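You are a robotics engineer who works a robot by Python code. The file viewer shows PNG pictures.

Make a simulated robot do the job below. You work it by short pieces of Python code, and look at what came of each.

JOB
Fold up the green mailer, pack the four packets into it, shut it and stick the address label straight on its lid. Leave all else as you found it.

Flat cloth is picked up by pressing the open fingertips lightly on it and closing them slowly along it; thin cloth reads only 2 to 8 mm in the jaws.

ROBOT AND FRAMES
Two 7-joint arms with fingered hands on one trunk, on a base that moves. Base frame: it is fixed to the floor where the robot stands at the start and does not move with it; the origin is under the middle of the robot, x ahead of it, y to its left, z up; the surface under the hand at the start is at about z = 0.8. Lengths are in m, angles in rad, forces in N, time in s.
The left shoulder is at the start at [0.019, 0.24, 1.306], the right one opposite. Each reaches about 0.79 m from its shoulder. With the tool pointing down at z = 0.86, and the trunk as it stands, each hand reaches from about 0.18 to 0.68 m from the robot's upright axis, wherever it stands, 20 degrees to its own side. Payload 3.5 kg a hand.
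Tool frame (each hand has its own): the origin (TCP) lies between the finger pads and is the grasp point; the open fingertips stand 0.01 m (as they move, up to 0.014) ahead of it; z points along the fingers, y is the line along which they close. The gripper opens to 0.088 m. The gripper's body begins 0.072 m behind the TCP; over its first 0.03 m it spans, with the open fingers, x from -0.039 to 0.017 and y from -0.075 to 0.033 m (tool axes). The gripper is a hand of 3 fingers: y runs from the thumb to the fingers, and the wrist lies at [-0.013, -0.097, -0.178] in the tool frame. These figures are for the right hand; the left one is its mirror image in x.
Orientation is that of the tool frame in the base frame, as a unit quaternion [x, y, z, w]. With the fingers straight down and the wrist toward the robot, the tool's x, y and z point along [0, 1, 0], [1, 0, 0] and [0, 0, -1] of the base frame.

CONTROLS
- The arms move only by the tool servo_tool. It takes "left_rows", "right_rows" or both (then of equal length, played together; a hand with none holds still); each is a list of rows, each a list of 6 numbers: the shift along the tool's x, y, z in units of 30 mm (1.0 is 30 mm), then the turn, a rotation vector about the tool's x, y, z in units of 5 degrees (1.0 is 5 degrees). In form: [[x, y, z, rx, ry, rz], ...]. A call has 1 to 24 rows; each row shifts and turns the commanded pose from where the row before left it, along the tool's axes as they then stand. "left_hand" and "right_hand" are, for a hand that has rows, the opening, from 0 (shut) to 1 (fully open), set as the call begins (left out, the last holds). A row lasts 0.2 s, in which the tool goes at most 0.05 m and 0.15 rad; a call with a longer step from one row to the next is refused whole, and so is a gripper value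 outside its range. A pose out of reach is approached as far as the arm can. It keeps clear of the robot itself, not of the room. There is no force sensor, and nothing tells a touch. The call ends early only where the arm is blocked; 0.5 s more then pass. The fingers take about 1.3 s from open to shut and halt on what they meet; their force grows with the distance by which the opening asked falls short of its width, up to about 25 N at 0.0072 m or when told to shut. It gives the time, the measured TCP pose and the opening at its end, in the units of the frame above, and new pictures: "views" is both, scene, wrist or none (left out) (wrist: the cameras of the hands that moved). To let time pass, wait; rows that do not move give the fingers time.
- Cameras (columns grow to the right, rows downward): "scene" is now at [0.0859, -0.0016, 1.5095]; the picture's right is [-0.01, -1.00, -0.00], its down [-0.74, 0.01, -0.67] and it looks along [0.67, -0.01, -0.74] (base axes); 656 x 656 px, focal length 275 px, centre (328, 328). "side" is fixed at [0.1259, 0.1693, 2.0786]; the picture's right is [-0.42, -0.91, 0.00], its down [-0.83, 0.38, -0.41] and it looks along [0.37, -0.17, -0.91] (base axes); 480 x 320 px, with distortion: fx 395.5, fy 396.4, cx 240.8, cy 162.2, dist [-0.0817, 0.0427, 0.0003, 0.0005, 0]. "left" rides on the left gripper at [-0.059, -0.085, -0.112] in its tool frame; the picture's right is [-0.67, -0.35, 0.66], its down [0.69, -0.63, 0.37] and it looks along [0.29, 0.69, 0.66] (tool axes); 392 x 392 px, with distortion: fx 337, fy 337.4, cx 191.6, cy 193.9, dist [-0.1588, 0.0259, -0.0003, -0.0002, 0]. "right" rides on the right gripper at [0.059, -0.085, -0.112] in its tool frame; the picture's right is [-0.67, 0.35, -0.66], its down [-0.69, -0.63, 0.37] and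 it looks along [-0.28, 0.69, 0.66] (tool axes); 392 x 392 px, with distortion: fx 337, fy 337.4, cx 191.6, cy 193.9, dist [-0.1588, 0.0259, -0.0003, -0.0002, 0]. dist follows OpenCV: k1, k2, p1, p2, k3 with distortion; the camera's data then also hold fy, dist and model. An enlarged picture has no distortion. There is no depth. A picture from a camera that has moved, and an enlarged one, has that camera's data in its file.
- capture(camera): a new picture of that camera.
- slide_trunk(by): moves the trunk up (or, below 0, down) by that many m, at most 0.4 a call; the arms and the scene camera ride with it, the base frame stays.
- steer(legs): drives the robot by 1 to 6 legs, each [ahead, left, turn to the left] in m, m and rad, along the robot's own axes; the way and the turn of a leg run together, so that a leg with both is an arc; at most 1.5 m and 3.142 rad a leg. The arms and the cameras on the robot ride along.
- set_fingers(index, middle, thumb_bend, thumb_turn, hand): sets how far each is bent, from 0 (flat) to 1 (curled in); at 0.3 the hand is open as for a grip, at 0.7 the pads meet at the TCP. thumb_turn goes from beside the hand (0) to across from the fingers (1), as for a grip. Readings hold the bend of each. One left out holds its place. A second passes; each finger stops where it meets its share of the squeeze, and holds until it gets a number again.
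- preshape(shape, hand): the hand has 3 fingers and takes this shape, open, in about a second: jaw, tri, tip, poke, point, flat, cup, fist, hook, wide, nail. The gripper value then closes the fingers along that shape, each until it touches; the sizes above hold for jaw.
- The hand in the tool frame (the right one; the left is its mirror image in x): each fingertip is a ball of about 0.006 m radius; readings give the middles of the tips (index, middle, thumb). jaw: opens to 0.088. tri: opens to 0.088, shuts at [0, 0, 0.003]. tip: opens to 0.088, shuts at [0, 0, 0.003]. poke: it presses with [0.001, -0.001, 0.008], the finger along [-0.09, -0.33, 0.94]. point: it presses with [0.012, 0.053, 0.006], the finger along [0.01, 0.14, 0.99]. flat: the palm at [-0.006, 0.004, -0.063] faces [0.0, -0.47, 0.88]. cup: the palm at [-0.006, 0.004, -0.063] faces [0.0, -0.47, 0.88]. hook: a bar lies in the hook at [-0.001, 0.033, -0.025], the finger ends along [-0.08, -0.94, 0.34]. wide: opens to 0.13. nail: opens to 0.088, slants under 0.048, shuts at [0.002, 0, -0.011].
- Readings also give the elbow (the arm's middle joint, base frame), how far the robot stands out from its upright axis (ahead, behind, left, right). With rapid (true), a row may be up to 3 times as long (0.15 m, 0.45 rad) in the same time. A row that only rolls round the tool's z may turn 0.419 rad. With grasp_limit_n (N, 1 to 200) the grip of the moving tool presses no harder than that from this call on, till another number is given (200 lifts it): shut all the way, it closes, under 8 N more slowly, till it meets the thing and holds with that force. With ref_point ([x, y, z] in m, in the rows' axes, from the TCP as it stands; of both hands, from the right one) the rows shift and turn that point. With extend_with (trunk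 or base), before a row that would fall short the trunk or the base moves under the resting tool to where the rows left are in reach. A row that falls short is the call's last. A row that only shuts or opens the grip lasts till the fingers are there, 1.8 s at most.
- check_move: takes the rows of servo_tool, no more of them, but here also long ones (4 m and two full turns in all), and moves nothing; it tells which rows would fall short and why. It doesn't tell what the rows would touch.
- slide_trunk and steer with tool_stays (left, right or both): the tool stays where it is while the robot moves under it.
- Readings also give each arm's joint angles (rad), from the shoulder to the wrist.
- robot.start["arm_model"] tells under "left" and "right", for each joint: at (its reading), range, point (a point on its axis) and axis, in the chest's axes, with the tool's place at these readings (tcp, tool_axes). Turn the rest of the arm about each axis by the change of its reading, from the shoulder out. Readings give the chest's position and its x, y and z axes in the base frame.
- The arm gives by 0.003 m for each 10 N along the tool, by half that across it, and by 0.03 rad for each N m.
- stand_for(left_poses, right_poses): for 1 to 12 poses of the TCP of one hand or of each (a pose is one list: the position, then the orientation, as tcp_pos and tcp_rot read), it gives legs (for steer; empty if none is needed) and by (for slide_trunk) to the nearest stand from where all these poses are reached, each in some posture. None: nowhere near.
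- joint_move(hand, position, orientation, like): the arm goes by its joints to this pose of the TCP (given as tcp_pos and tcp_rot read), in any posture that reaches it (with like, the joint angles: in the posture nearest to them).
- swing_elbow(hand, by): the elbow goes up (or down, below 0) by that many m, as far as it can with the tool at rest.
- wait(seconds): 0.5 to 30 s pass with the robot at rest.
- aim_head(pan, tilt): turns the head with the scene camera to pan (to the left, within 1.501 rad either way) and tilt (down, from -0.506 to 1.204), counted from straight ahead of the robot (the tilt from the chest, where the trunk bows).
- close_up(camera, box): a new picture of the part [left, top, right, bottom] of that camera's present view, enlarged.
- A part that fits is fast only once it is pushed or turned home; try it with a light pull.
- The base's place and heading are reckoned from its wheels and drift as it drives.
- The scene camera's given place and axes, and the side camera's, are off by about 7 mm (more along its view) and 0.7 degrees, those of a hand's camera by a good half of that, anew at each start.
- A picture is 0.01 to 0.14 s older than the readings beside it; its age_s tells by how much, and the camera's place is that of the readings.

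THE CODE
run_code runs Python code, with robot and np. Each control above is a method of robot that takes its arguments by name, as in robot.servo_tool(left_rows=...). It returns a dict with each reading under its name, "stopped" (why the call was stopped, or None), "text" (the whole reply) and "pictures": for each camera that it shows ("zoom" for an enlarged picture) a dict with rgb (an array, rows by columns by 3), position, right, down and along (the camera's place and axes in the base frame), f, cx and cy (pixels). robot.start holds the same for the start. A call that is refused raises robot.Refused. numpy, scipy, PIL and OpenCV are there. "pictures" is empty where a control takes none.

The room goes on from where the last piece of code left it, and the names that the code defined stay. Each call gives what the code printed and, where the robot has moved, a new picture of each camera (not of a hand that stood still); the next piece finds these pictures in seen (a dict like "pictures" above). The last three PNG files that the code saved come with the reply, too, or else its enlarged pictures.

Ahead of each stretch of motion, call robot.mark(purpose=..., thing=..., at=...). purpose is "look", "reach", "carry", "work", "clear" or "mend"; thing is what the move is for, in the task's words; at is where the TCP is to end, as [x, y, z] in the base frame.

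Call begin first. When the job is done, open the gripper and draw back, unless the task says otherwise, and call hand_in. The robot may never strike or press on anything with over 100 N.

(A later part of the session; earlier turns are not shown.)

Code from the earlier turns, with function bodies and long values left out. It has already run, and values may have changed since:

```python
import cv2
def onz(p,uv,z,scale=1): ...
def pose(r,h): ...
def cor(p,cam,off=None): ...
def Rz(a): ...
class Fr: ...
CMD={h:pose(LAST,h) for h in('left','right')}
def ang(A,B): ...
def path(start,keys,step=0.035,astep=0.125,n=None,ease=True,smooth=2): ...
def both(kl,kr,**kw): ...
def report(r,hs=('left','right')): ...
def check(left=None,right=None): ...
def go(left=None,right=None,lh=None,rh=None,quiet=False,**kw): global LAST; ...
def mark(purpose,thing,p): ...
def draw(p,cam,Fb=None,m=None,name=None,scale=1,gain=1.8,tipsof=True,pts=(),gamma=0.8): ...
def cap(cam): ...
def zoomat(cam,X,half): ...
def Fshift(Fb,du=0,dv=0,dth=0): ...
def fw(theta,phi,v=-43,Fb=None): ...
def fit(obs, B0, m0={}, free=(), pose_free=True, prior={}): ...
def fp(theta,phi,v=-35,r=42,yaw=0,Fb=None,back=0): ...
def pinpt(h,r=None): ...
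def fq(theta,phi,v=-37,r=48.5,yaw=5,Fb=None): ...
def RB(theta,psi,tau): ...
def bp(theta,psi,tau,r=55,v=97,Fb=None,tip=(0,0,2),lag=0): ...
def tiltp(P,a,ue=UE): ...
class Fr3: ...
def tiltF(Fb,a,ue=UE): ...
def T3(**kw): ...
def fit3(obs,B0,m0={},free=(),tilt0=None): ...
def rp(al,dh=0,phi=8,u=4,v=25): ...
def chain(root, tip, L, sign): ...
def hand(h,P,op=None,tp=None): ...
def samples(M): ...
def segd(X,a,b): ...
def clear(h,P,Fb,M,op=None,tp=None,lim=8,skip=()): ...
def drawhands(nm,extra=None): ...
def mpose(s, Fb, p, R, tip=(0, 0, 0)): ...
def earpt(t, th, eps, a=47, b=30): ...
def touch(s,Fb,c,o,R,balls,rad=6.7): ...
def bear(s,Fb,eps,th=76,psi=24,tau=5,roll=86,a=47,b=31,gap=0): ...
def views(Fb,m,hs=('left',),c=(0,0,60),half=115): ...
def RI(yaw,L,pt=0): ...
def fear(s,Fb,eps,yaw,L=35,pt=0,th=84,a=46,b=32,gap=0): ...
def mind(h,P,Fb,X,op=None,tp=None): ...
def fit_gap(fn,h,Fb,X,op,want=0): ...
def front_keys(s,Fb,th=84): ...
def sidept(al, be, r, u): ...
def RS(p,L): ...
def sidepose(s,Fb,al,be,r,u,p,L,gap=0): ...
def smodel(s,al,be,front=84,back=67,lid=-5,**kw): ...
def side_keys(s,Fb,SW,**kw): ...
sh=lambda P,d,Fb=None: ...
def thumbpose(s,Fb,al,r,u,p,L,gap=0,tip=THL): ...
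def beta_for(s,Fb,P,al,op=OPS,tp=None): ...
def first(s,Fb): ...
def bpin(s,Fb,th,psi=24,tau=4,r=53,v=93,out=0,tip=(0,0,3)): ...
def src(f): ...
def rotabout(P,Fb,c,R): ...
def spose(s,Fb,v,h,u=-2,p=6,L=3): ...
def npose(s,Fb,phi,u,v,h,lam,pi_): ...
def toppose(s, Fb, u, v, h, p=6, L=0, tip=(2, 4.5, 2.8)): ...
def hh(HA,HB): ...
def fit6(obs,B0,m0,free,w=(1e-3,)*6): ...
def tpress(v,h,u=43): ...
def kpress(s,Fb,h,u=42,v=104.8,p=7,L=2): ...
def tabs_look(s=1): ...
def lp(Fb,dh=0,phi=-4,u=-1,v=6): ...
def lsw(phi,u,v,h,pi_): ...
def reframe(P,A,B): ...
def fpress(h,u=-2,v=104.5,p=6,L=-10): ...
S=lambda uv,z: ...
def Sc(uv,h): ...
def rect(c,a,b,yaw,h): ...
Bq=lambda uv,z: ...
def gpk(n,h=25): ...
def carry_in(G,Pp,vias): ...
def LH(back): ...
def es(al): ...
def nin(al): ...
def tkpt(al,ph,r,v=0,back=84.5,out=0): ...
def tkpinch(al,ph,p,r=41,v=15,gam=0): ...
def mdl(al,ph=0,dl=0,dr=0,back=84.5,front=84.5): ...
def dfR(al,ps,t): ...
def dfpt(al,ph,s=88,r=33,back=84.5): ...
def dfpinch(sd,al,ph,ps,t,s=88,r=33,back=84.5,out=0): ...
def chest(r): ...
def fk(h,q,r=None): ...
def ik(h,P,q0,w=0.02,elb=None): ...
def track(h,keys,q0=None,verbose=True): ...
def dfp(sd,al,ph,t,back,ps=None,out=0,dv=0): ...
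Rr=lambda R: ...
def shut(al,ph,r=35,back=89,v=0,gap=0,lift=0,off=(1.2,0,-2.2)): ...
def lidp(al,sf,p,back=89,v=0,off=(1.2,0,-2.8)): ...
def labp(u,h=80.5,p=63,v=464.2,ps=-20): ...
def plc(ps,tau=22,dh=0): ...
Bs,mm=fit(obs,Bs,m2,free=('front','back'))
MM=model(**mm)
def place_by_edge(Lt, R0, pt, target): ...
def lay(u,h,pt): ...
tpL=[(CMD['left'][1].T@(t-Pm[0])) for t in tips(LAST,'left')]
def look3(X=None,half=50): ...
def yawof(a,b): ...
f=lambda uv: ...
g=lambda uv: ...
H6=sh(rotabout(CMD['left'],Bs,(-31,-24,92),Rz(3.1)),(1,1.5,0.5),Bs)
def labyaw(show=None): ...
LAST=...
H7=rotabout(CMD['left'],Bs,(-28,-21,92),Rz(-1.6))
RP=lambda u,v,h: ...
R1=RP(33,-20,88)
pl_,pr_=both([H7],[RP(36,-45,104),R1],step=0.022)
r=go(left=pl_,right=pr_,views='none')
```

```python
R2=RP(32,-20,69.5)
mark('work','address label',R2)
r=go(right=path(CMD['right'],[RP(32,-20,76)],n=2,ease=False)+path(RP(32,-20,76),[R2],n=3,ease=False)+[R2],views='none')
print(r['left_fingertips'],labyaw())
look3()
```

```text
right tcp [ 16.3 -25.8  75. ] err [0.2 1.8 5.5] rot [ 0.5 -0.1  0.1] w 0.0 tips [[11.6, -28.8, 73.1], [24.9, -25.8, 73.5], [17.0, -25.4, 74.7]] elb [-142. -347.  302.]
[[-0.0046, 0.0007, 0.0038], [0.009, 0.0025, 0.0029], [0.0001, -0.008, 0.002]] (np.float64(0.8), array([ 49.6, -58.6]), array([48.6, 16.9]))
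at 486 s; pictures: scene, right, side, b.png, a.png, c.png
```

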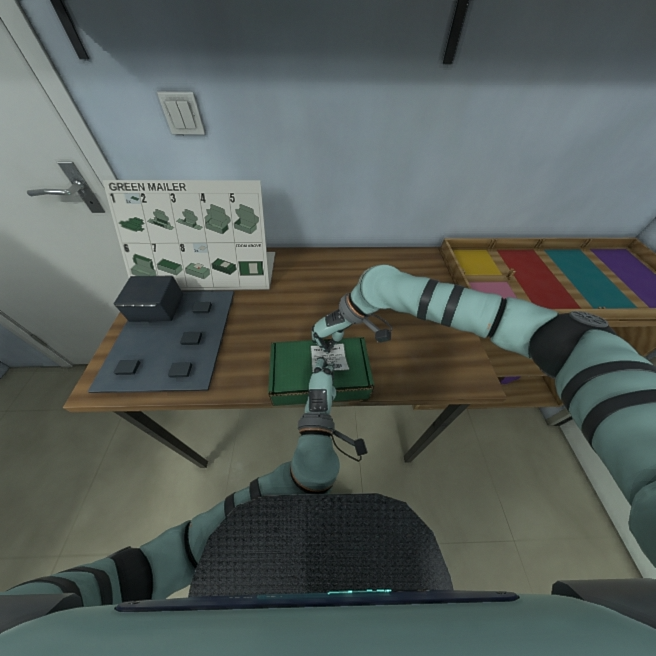

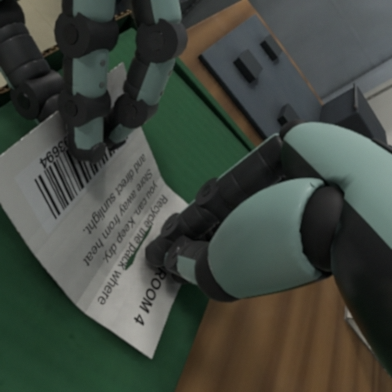

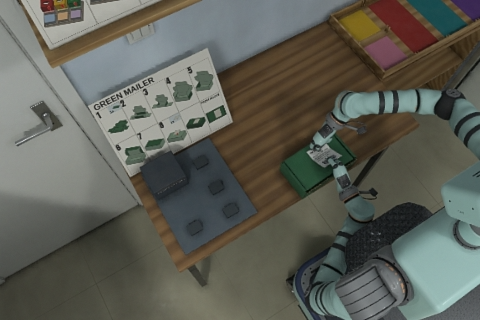

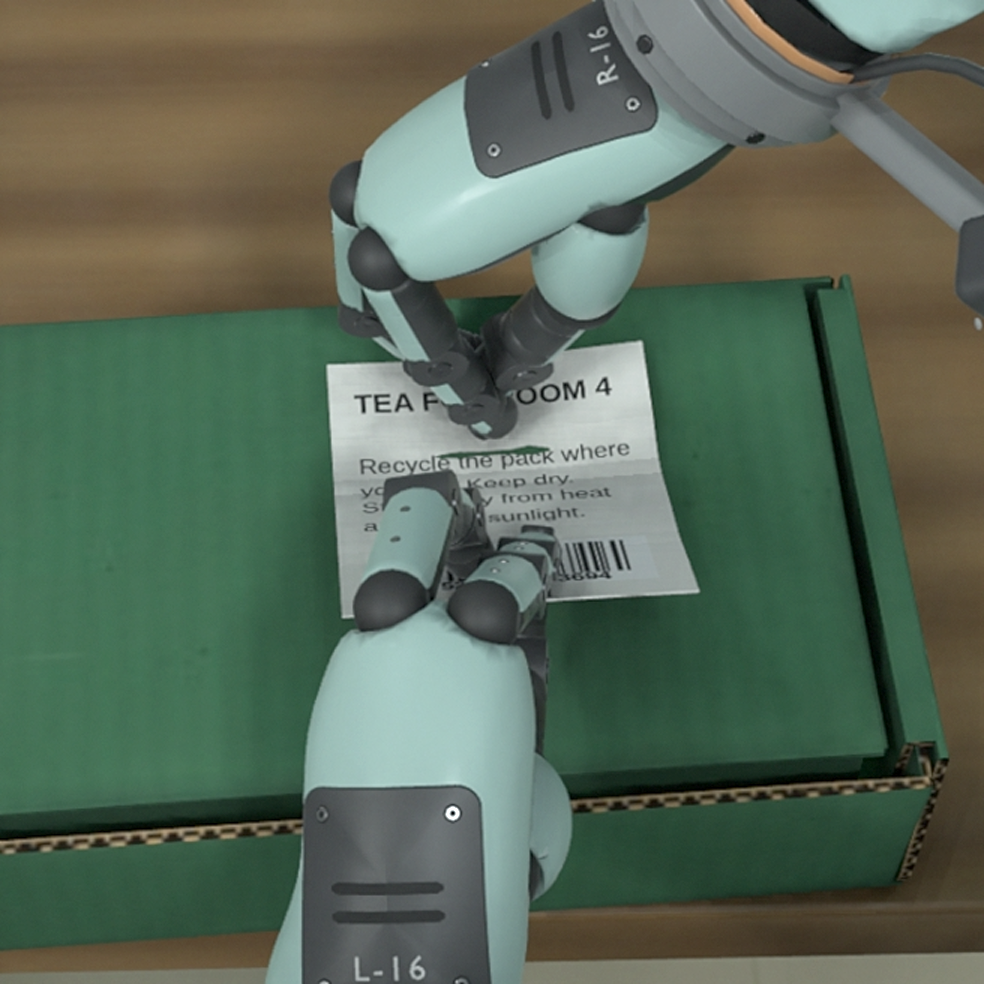

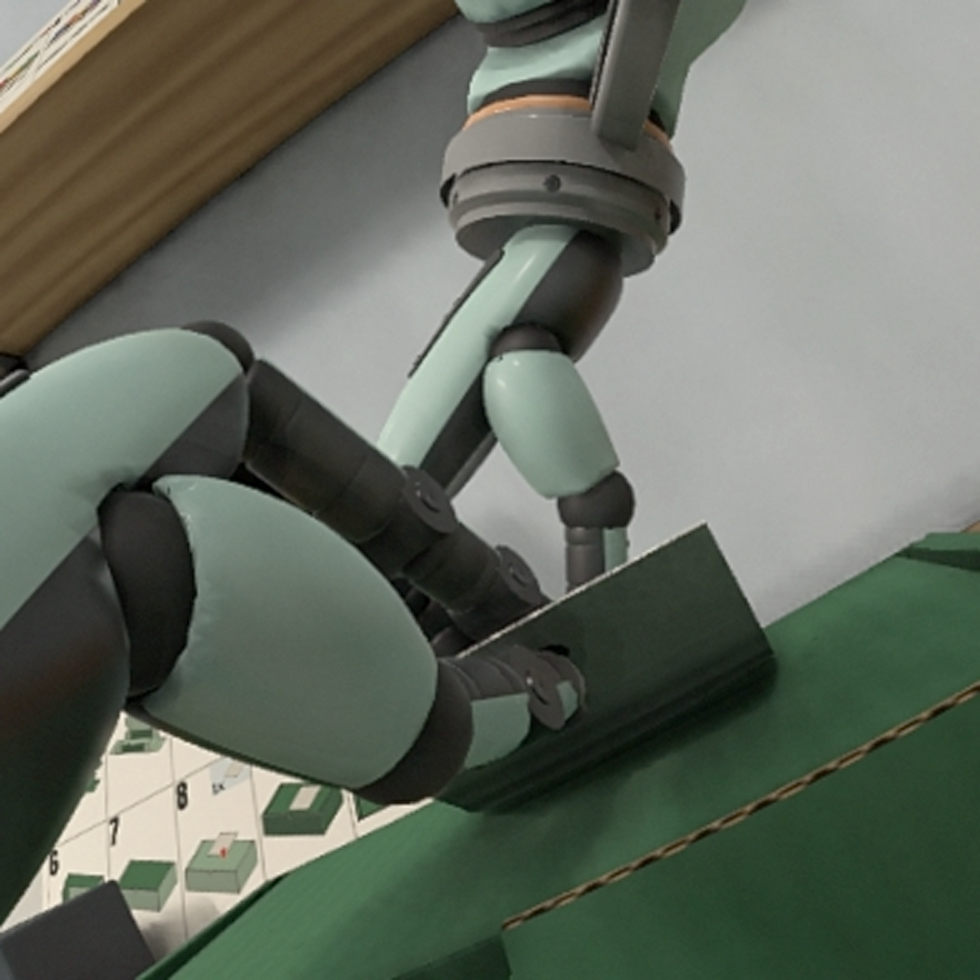

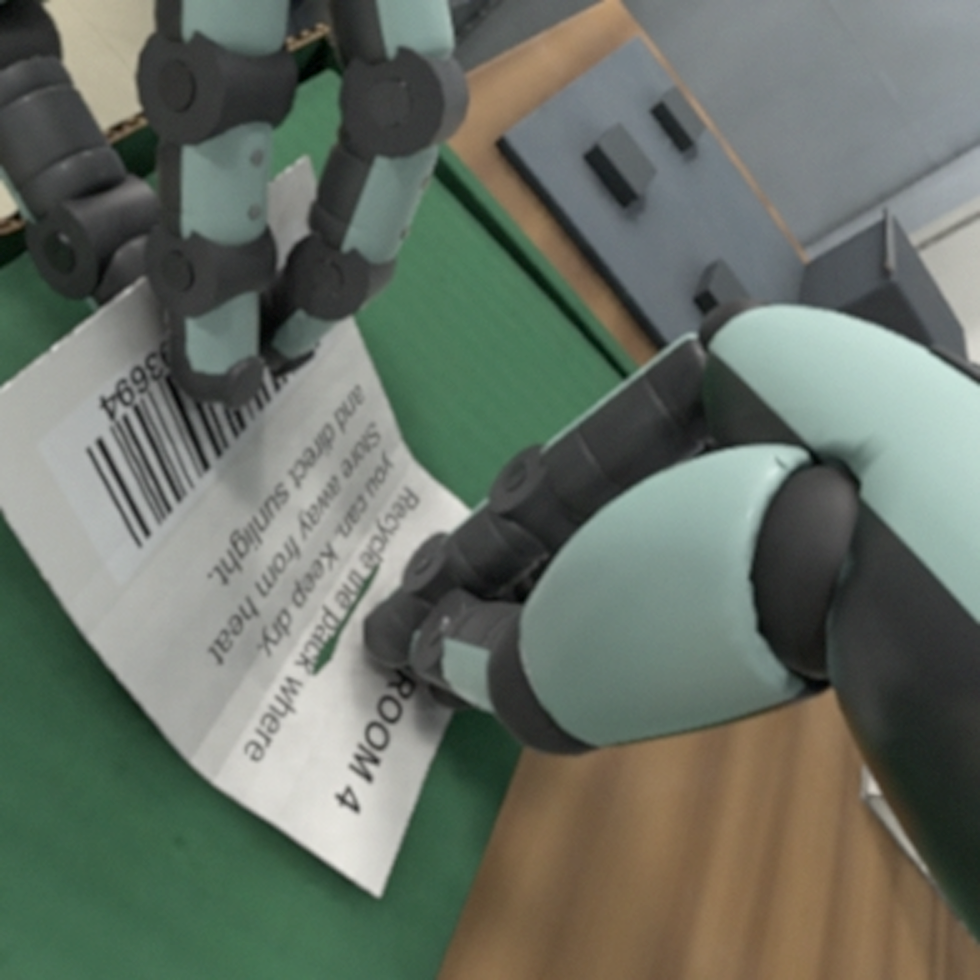

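```python
L1=sh(H7,(-10,0,2),Bs); L2=sh(H7,(-36,0,8),Bs); L3=sh(H7,(-70,25,45),Bs)
tpo=[np.array(t)+[0,s*0.009,0] for t,s in zip(LAST['left_fingertips'],(1,1,-1))]
for P in (H7,L1,L2,L3): print(clear('left',P,Bs,MM,tp=tpo,lim=9))
pl_=[H7,H7]+path(H7,[L1,L2],step=0.009,ease=False)+path(L2,[L3],step=0.025)[1:]
check(left=pl_)
mark('clear','address label',L3)
r=go(left=pl_,lh=0.13,views='none')
print(labyaw())
look3()
```

```text
[(5, 'th1', 'lid'), (7, 'th1', 'front'), (7, 'th1', 'tuck'), (7, 'th2', 'lid'), (8, 'th0', 'front'), (9, 'th2', 'tuck')]
[(7, 'th1', 'front'), (8, 'th1', 'lid'), (8, 'th1', 'tuck'), (9, 'th2', 'front')]
[]
[]
CHECK: every row is in reach
left tcp [-116.2   -9.6  142.8] err [-1.  -0.9  3.3] rot [-0.3  0.   0.2] w 0.0181 tips [[-106.6, -13.4, 155.1], [-105.9, 0.7, 150.7], [-122.1, -11.2, 129.2]] elb [-434.  284.  104.]
(np.float64(0.5), array([ 48.5, -58.2]), array([47.9, 17.6]))
at 490 s; pictures: scene, left, side, b.png, a.png, c.png
```

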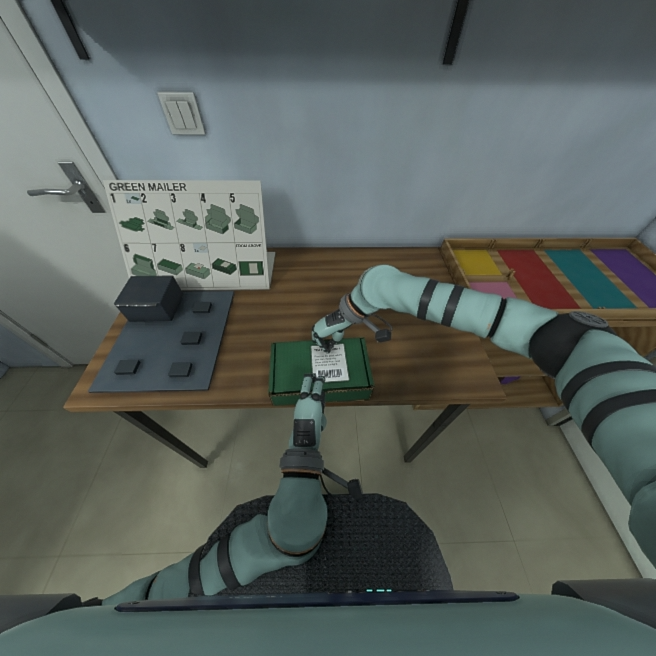

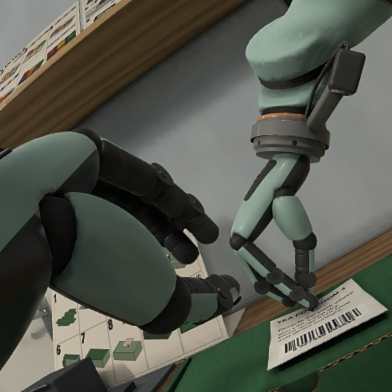

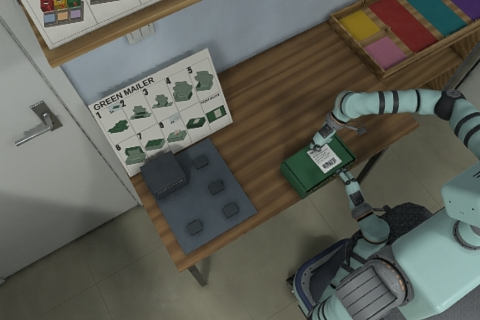

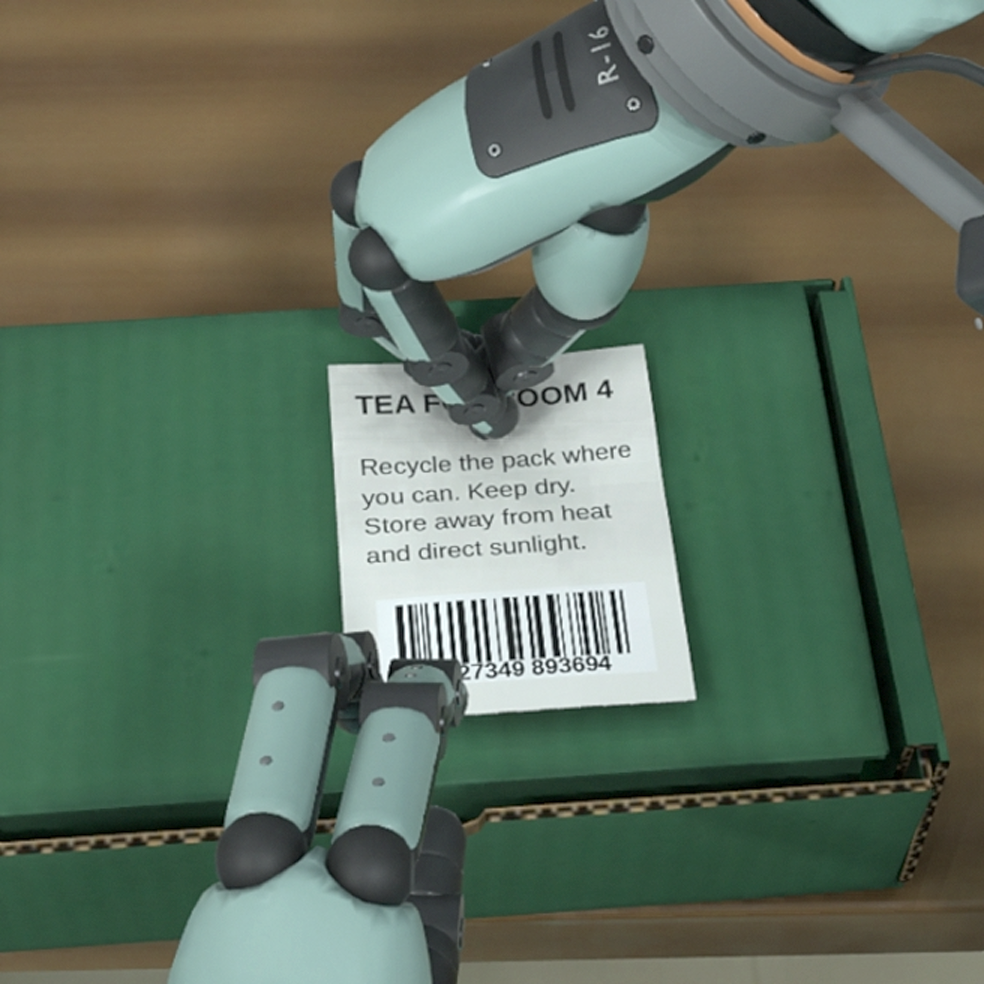

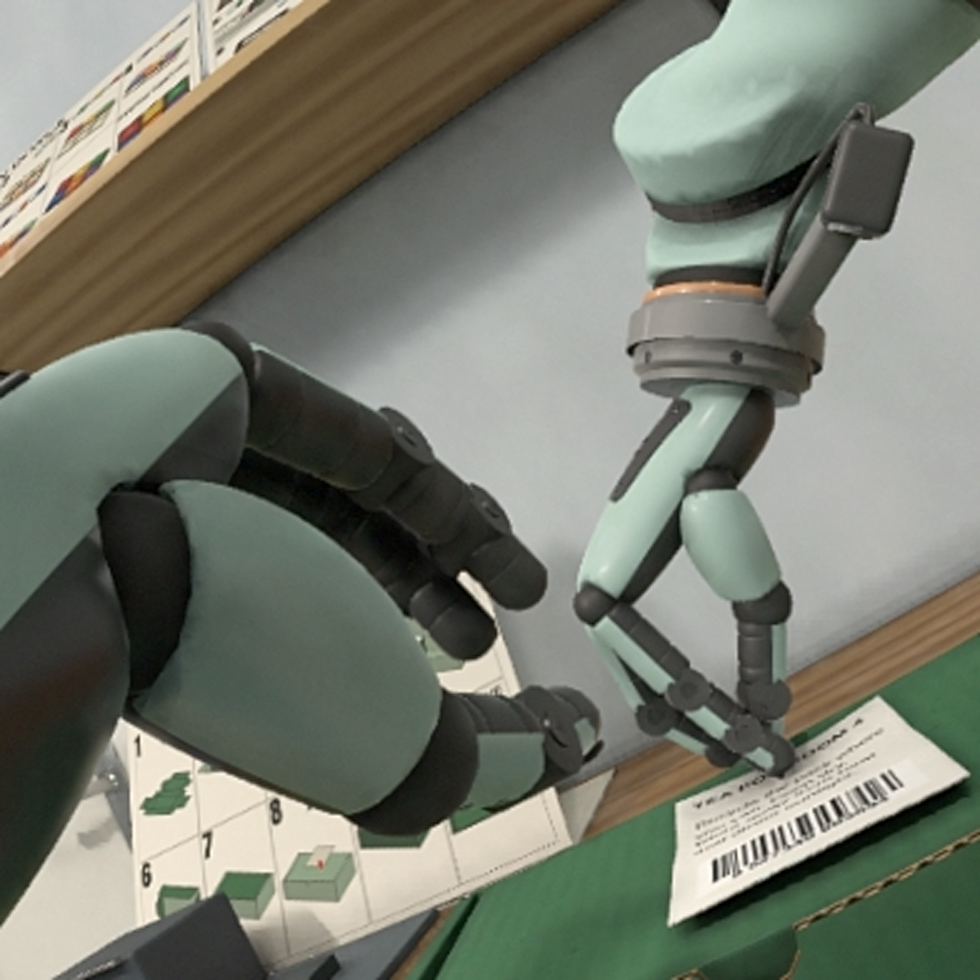

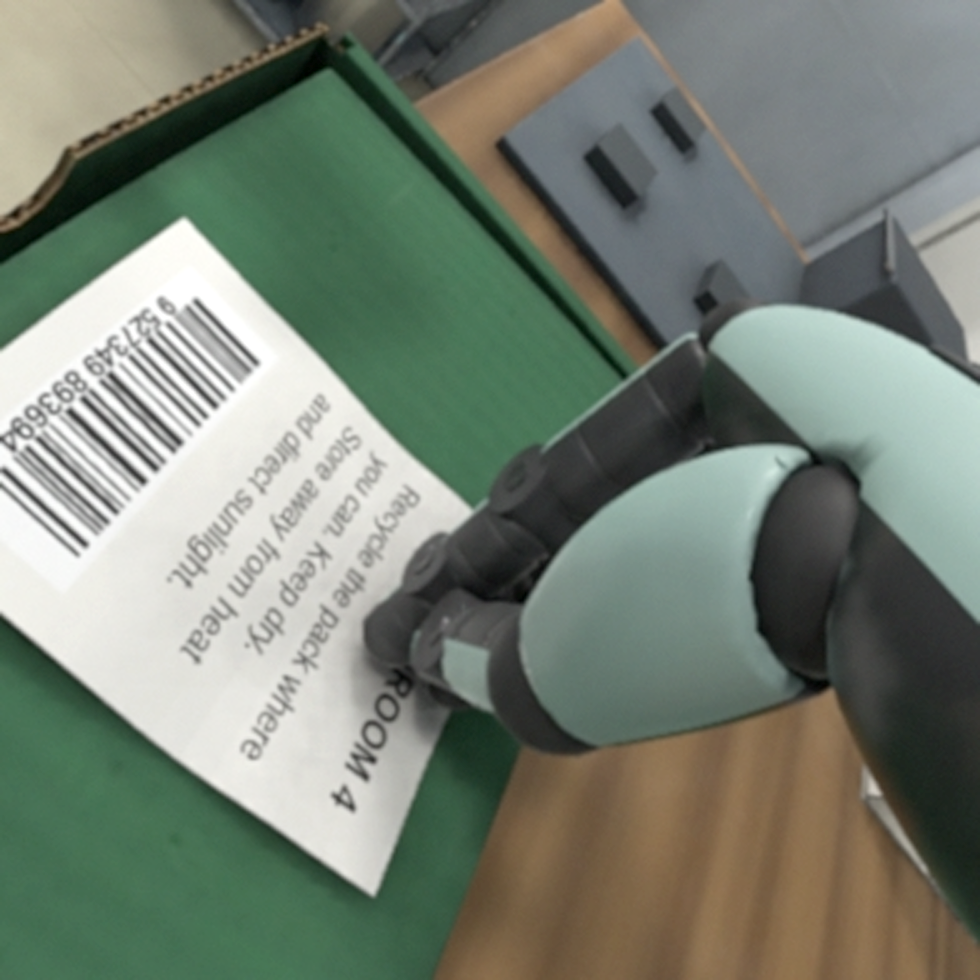

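```python
print(hh(hand('left',CMD['left'],tp=LAST['left_fingertips']),hand('right',RP(-35,6,80),op=0)))
def dabrows(a,b,hb,top=85):
    a=np.array(a,float); b=np.array(b,float); m=(a+b)/2; far=np.linalg.norm(b-a)>42
    mid=[RP(*(a+(b-a)*t),top) for t in ((0.3,0.7) if far else (0.5,))]
    return [RP(*a,78)]+mid+[RP(*b,79),RP(*b,73),RP(*b,hb),RP(*b,hb)]
cur=(32,-20)
def dab(b,hb,top=85):
    global cur
    rows=dabrows(cur,b,hb,top); mark('work','address label',rows[-1])
    r=go(right=rows,quiet=True,views='none'); P=Bs.b(pose(r,'right')[0]); print(b,np.round(P,1),'err',round(P[2]-hb,1)); cur=b
check(right=dabrows(cur,(-1,-20),68.5)+dabrows((-1,-20),(-35,-20),67.5,88)+dabrows((-35,-20),(-35,6),67.5))
dab((-1,-20),68.5); dab((-35,-20),67.5,88)
print(labyaw())
look3()
```

```text
(34, 'mid2', 'palm')
CHECK: every row is in reach
(-1, -20) [ -0.8 -18.4  75.1] err 6.6
(-35, -20) [-36.2 -21.2  73.5] err 6.0
(np.float64(28.9), array([-12.4, -58.5]), array([-39.3,  -9.8]))
at 493 s; pictures: scene, right, side, b.png, a.png, c.png
```

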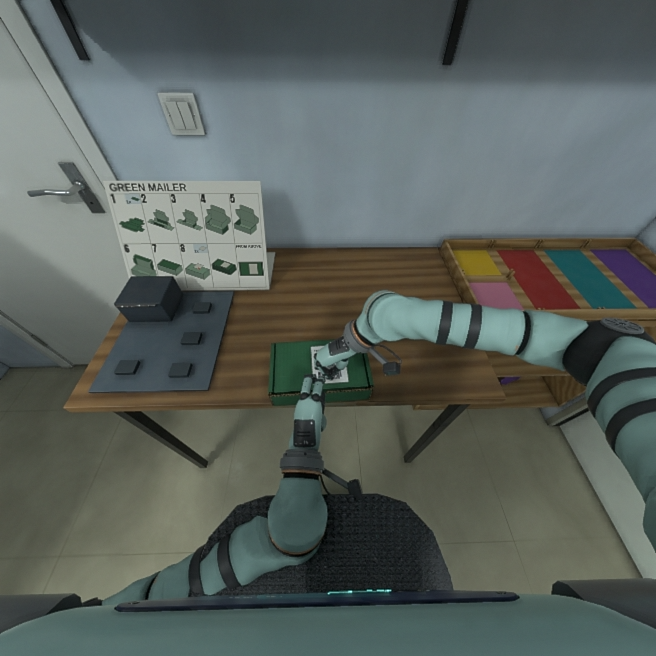

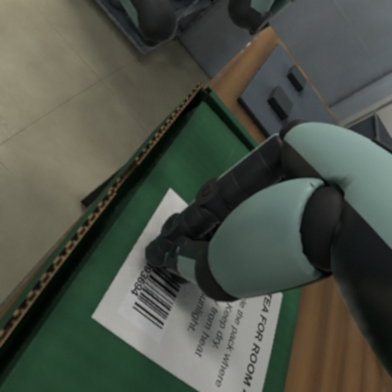

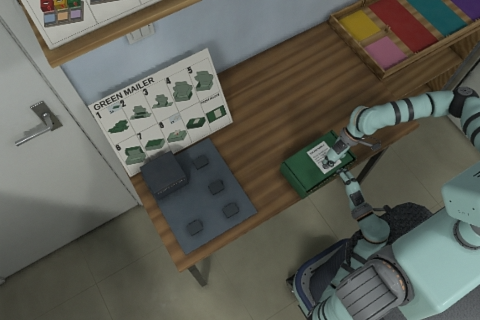

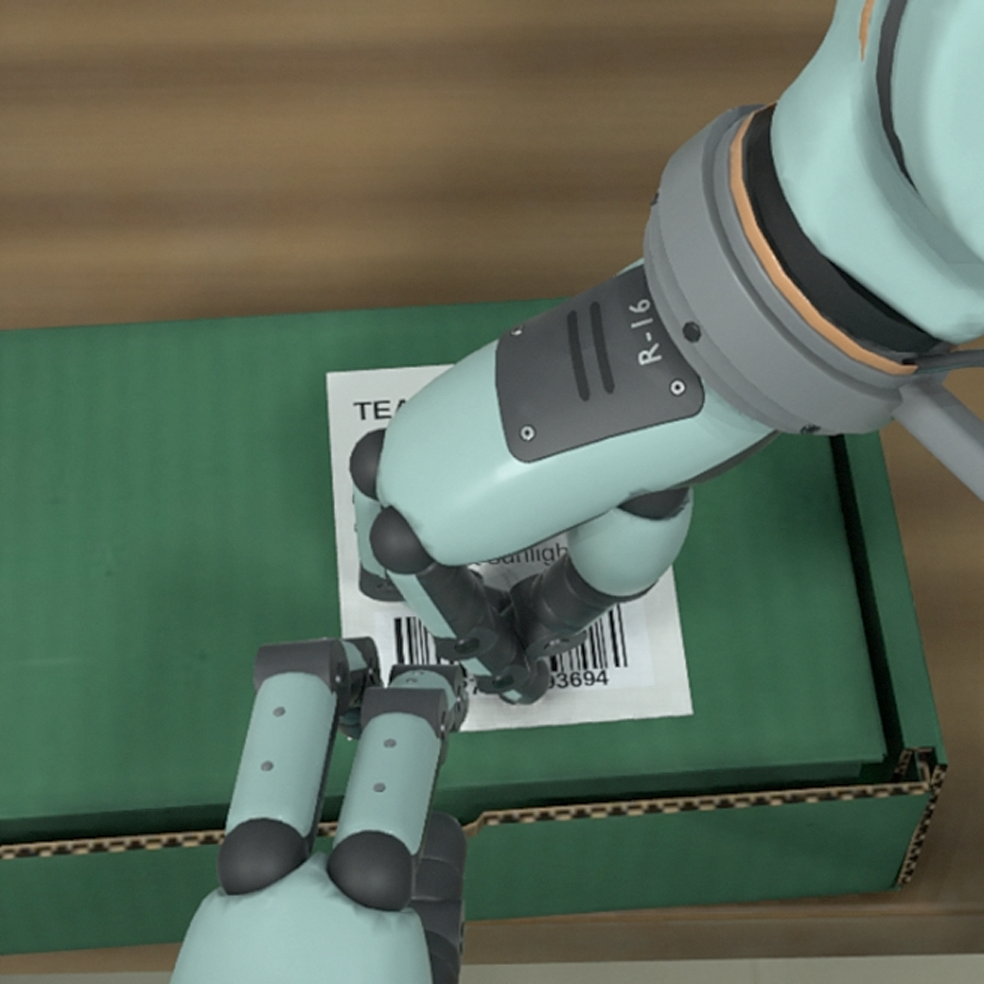

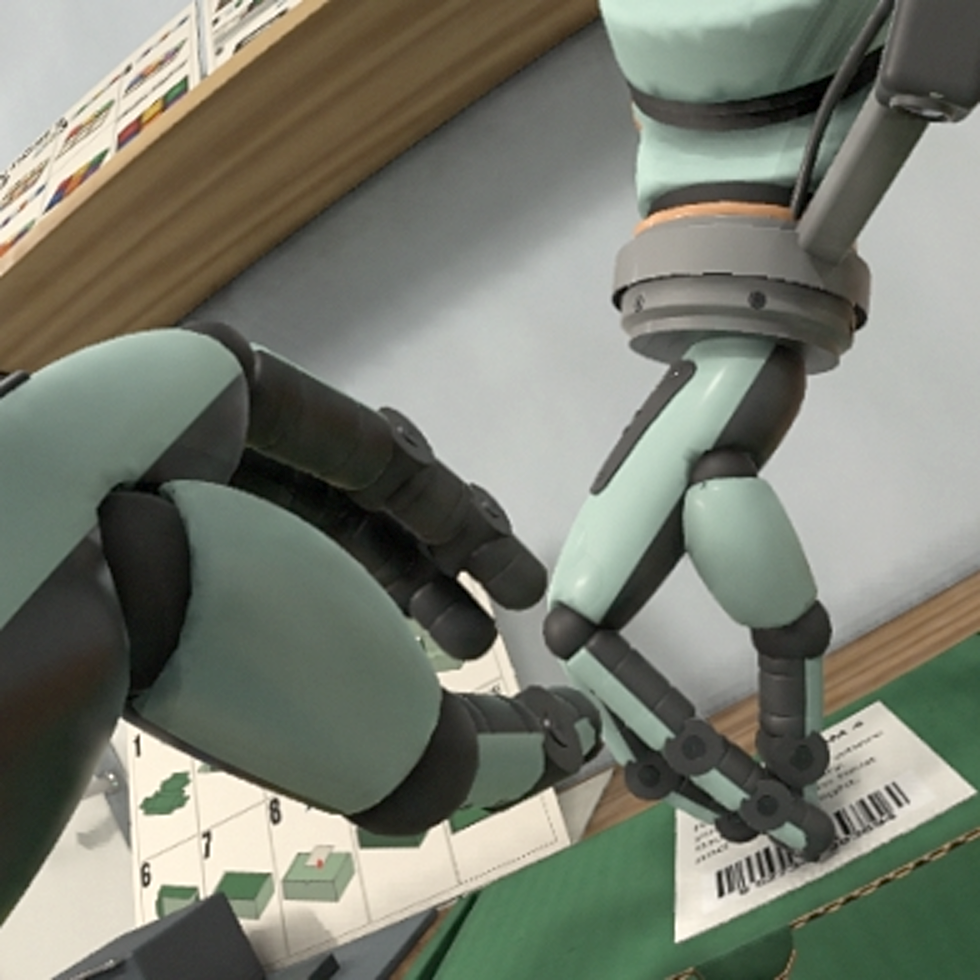

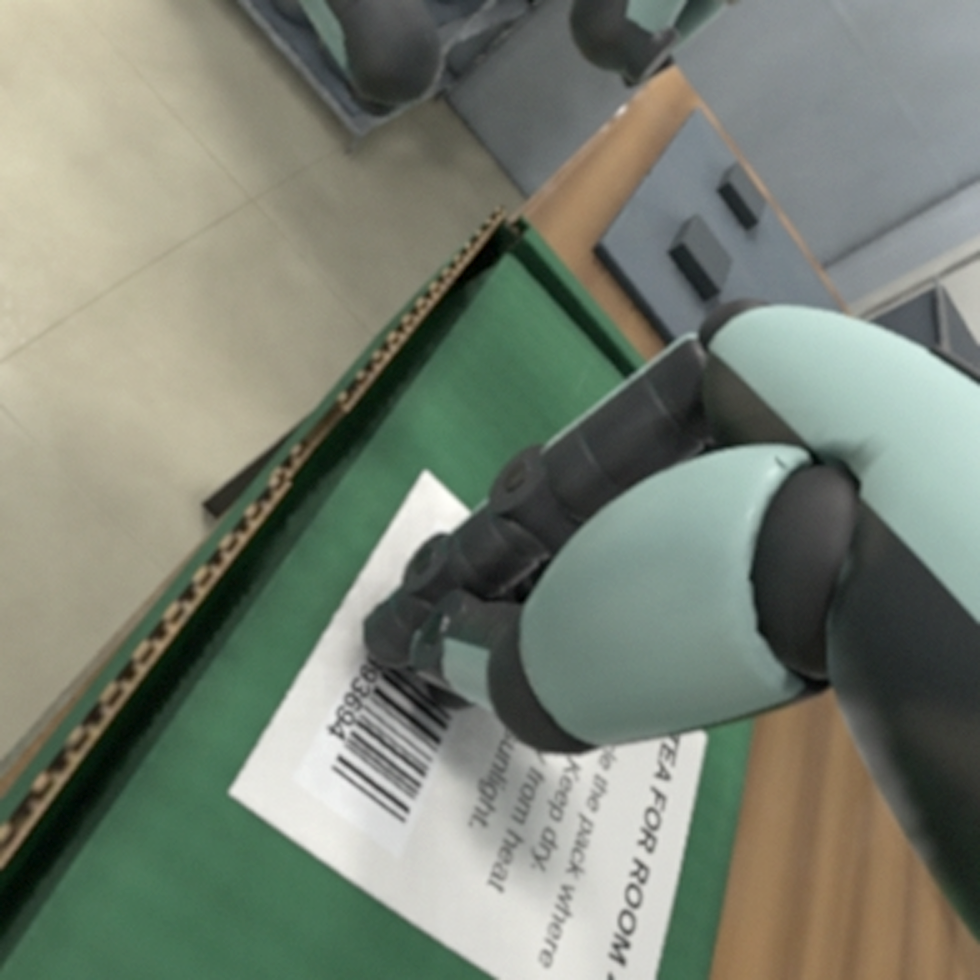

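```python
for b,hb in [((-35,7),68.3),((-1,7),69.3),((32,7),69.8),((32,-47),69.8),((-1,-47),69.3),((-35,-47),68.3)]:
    dab(b,hb,83)
look3()
```

```text
(-35, 7) [-36.4   6.8  73.2] err 4.9
(-1, 7) [ 0.4  7.  75.1] err 5.8
(32, 7) [33.4  7.9 76.7] err 6.9
(32, -47) [ 32.6 -47.4  75.2] err 5.4
(-1, -47) [ -0.3 -45.9  73.6] err 4.3
(-35, -47) [-35.4 -47.4  72.9] err 4.6
at 501 s; pictures: scene, right, side, b.png, a.png, c.png
```

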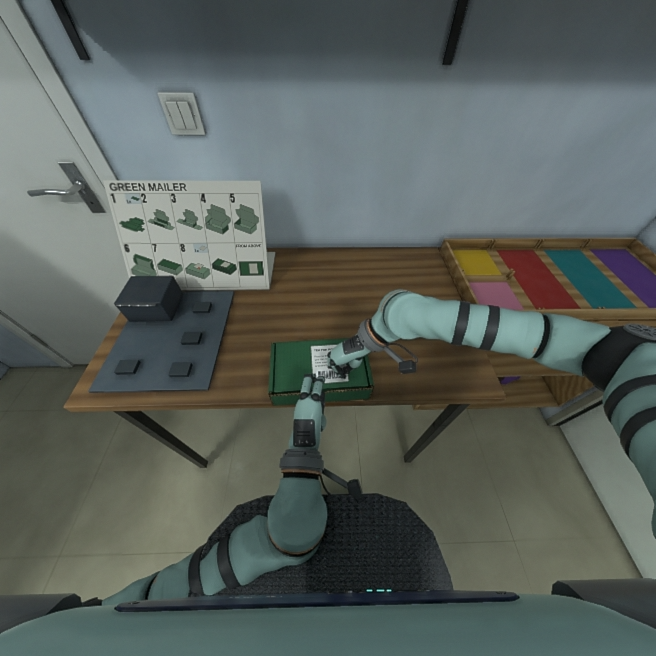

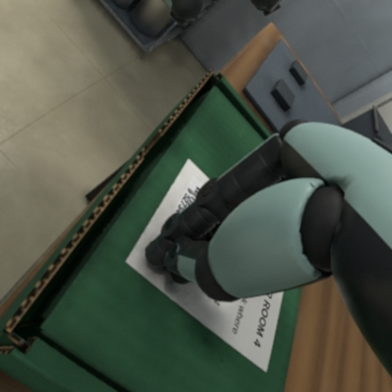

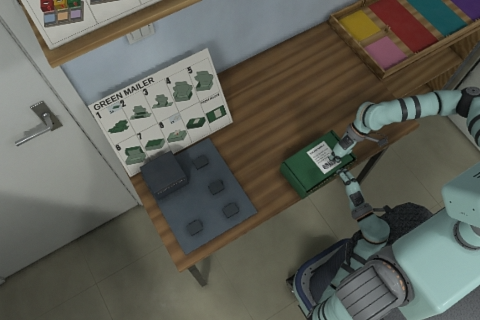

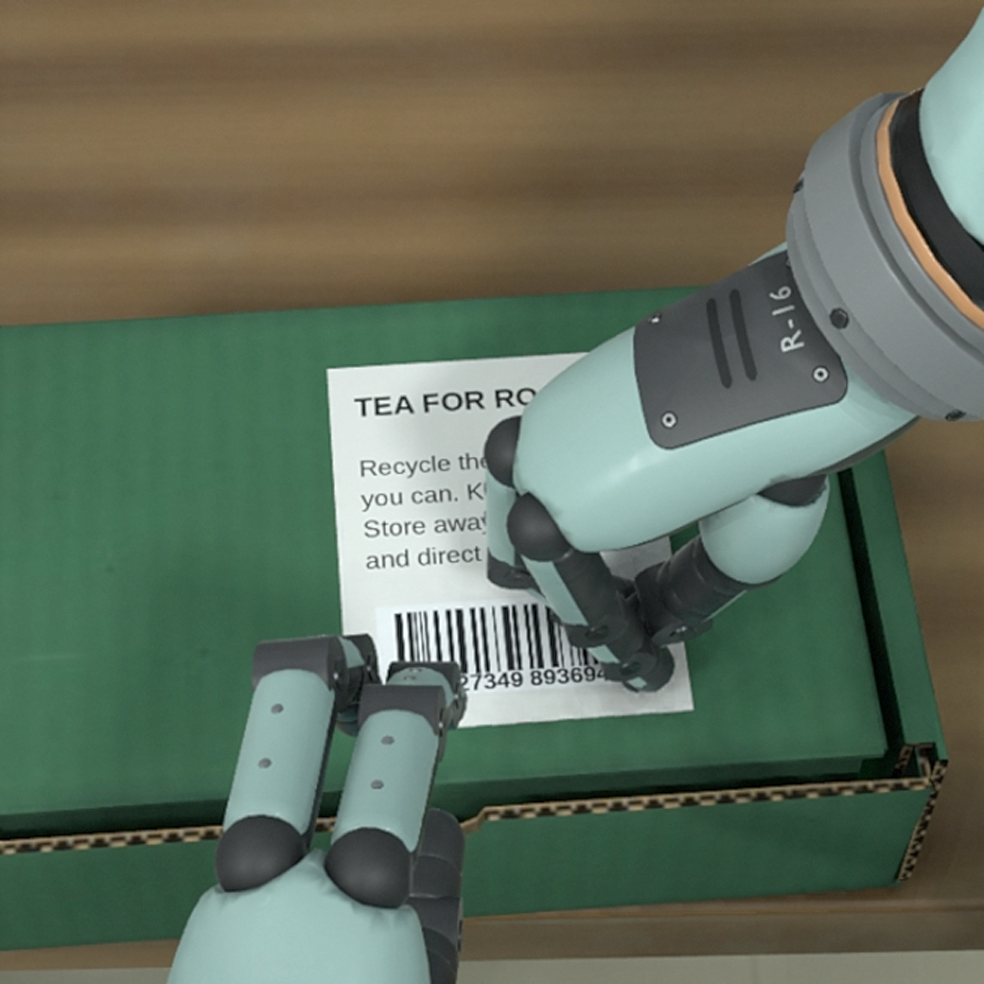

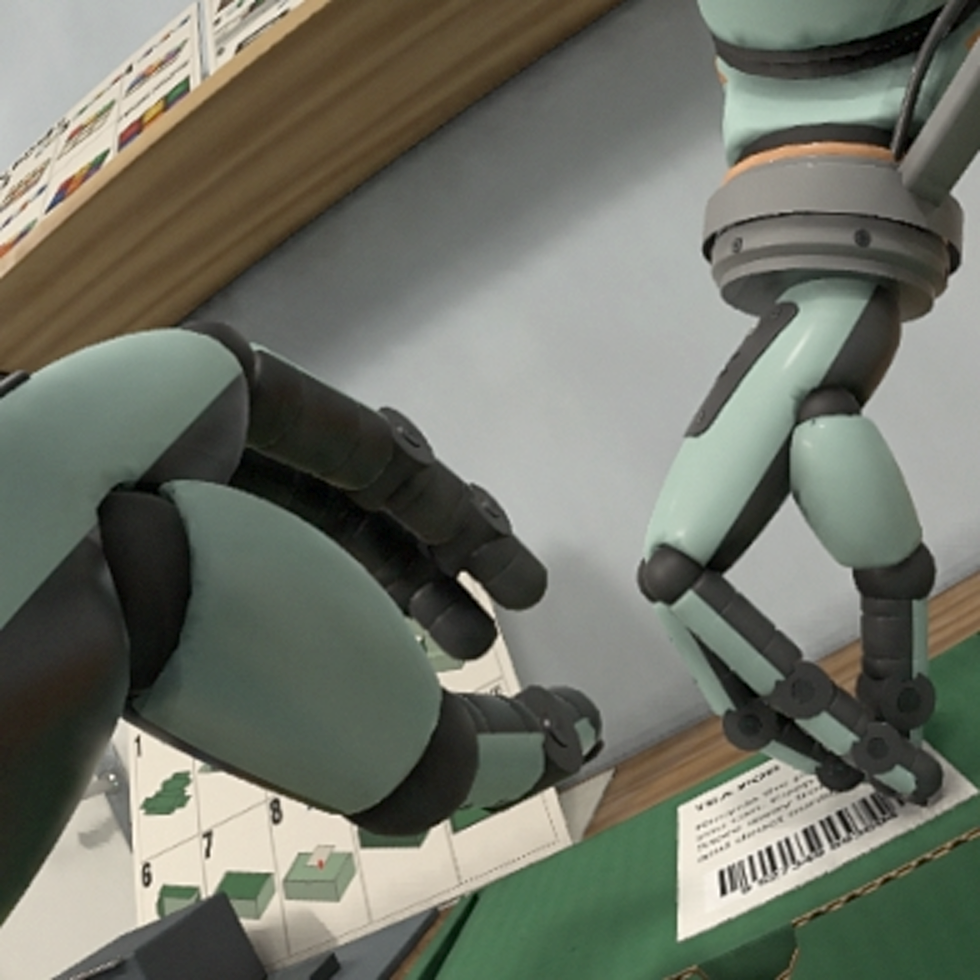

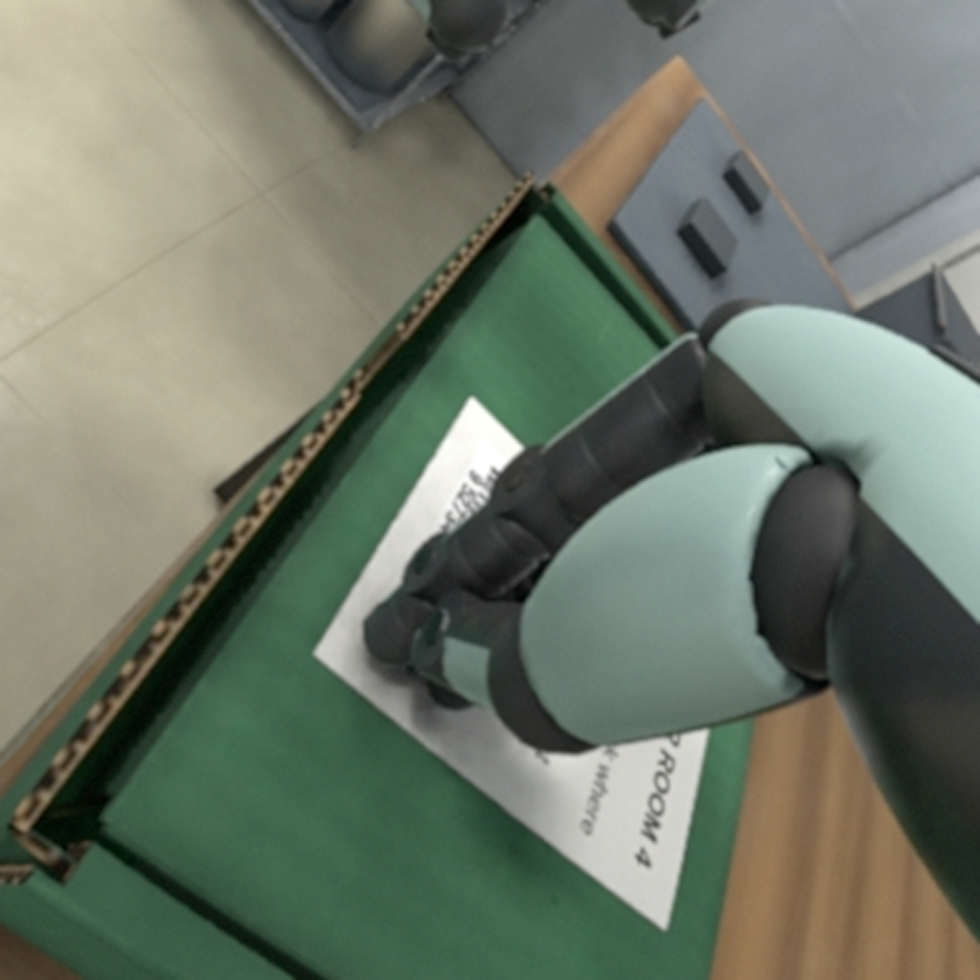

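```python
RE=RP(-20,-165,190)
pr_=[RP(*cur,80),RP(*cur,94)]+path(RP(*cur,94),[RP(-30,-85,145),RE],step=0.03)[1:]
check(right=pr_)
mark('clear','address label',RE)
r=go(right=pr_,rh=1.0,grasp_limit_n=200,views='none')
print(labyaw())
p=zoomat('scene',Bs.w((0,0,50)),66); draw(p,'scene',Bs,None,'b',1.5,1.3,tipsof=False)
p=zoomat('left',Bs.w((-10,-20,66)),75); draw(p,'left',Bs,None,'a',2.5,1.2,tipsof=False)
p=cap('right'); draw(p,'right',Bs,None,'c',2.5,1.3,tipsof=False)
```

```text
CHECK: every row is in reach
right tcp [ -26.8 -176.2  192.6] err [ 1.3 -1.   2.6] rot [ 0.1 -0.  -0. ] w 0.0828 tips [[-34.8, -127.1, 190.7], [-20.0, -125.8, 188.5], [-24.2, -225.6, 192.2]] elb [-211. -476.  388.]
(np.float64(0.4), array([ 47.1, -58. ]), array([46.5, 17.6]))
at 504 s; pictures: scene, right, side, b.png, a.png, c.png
```

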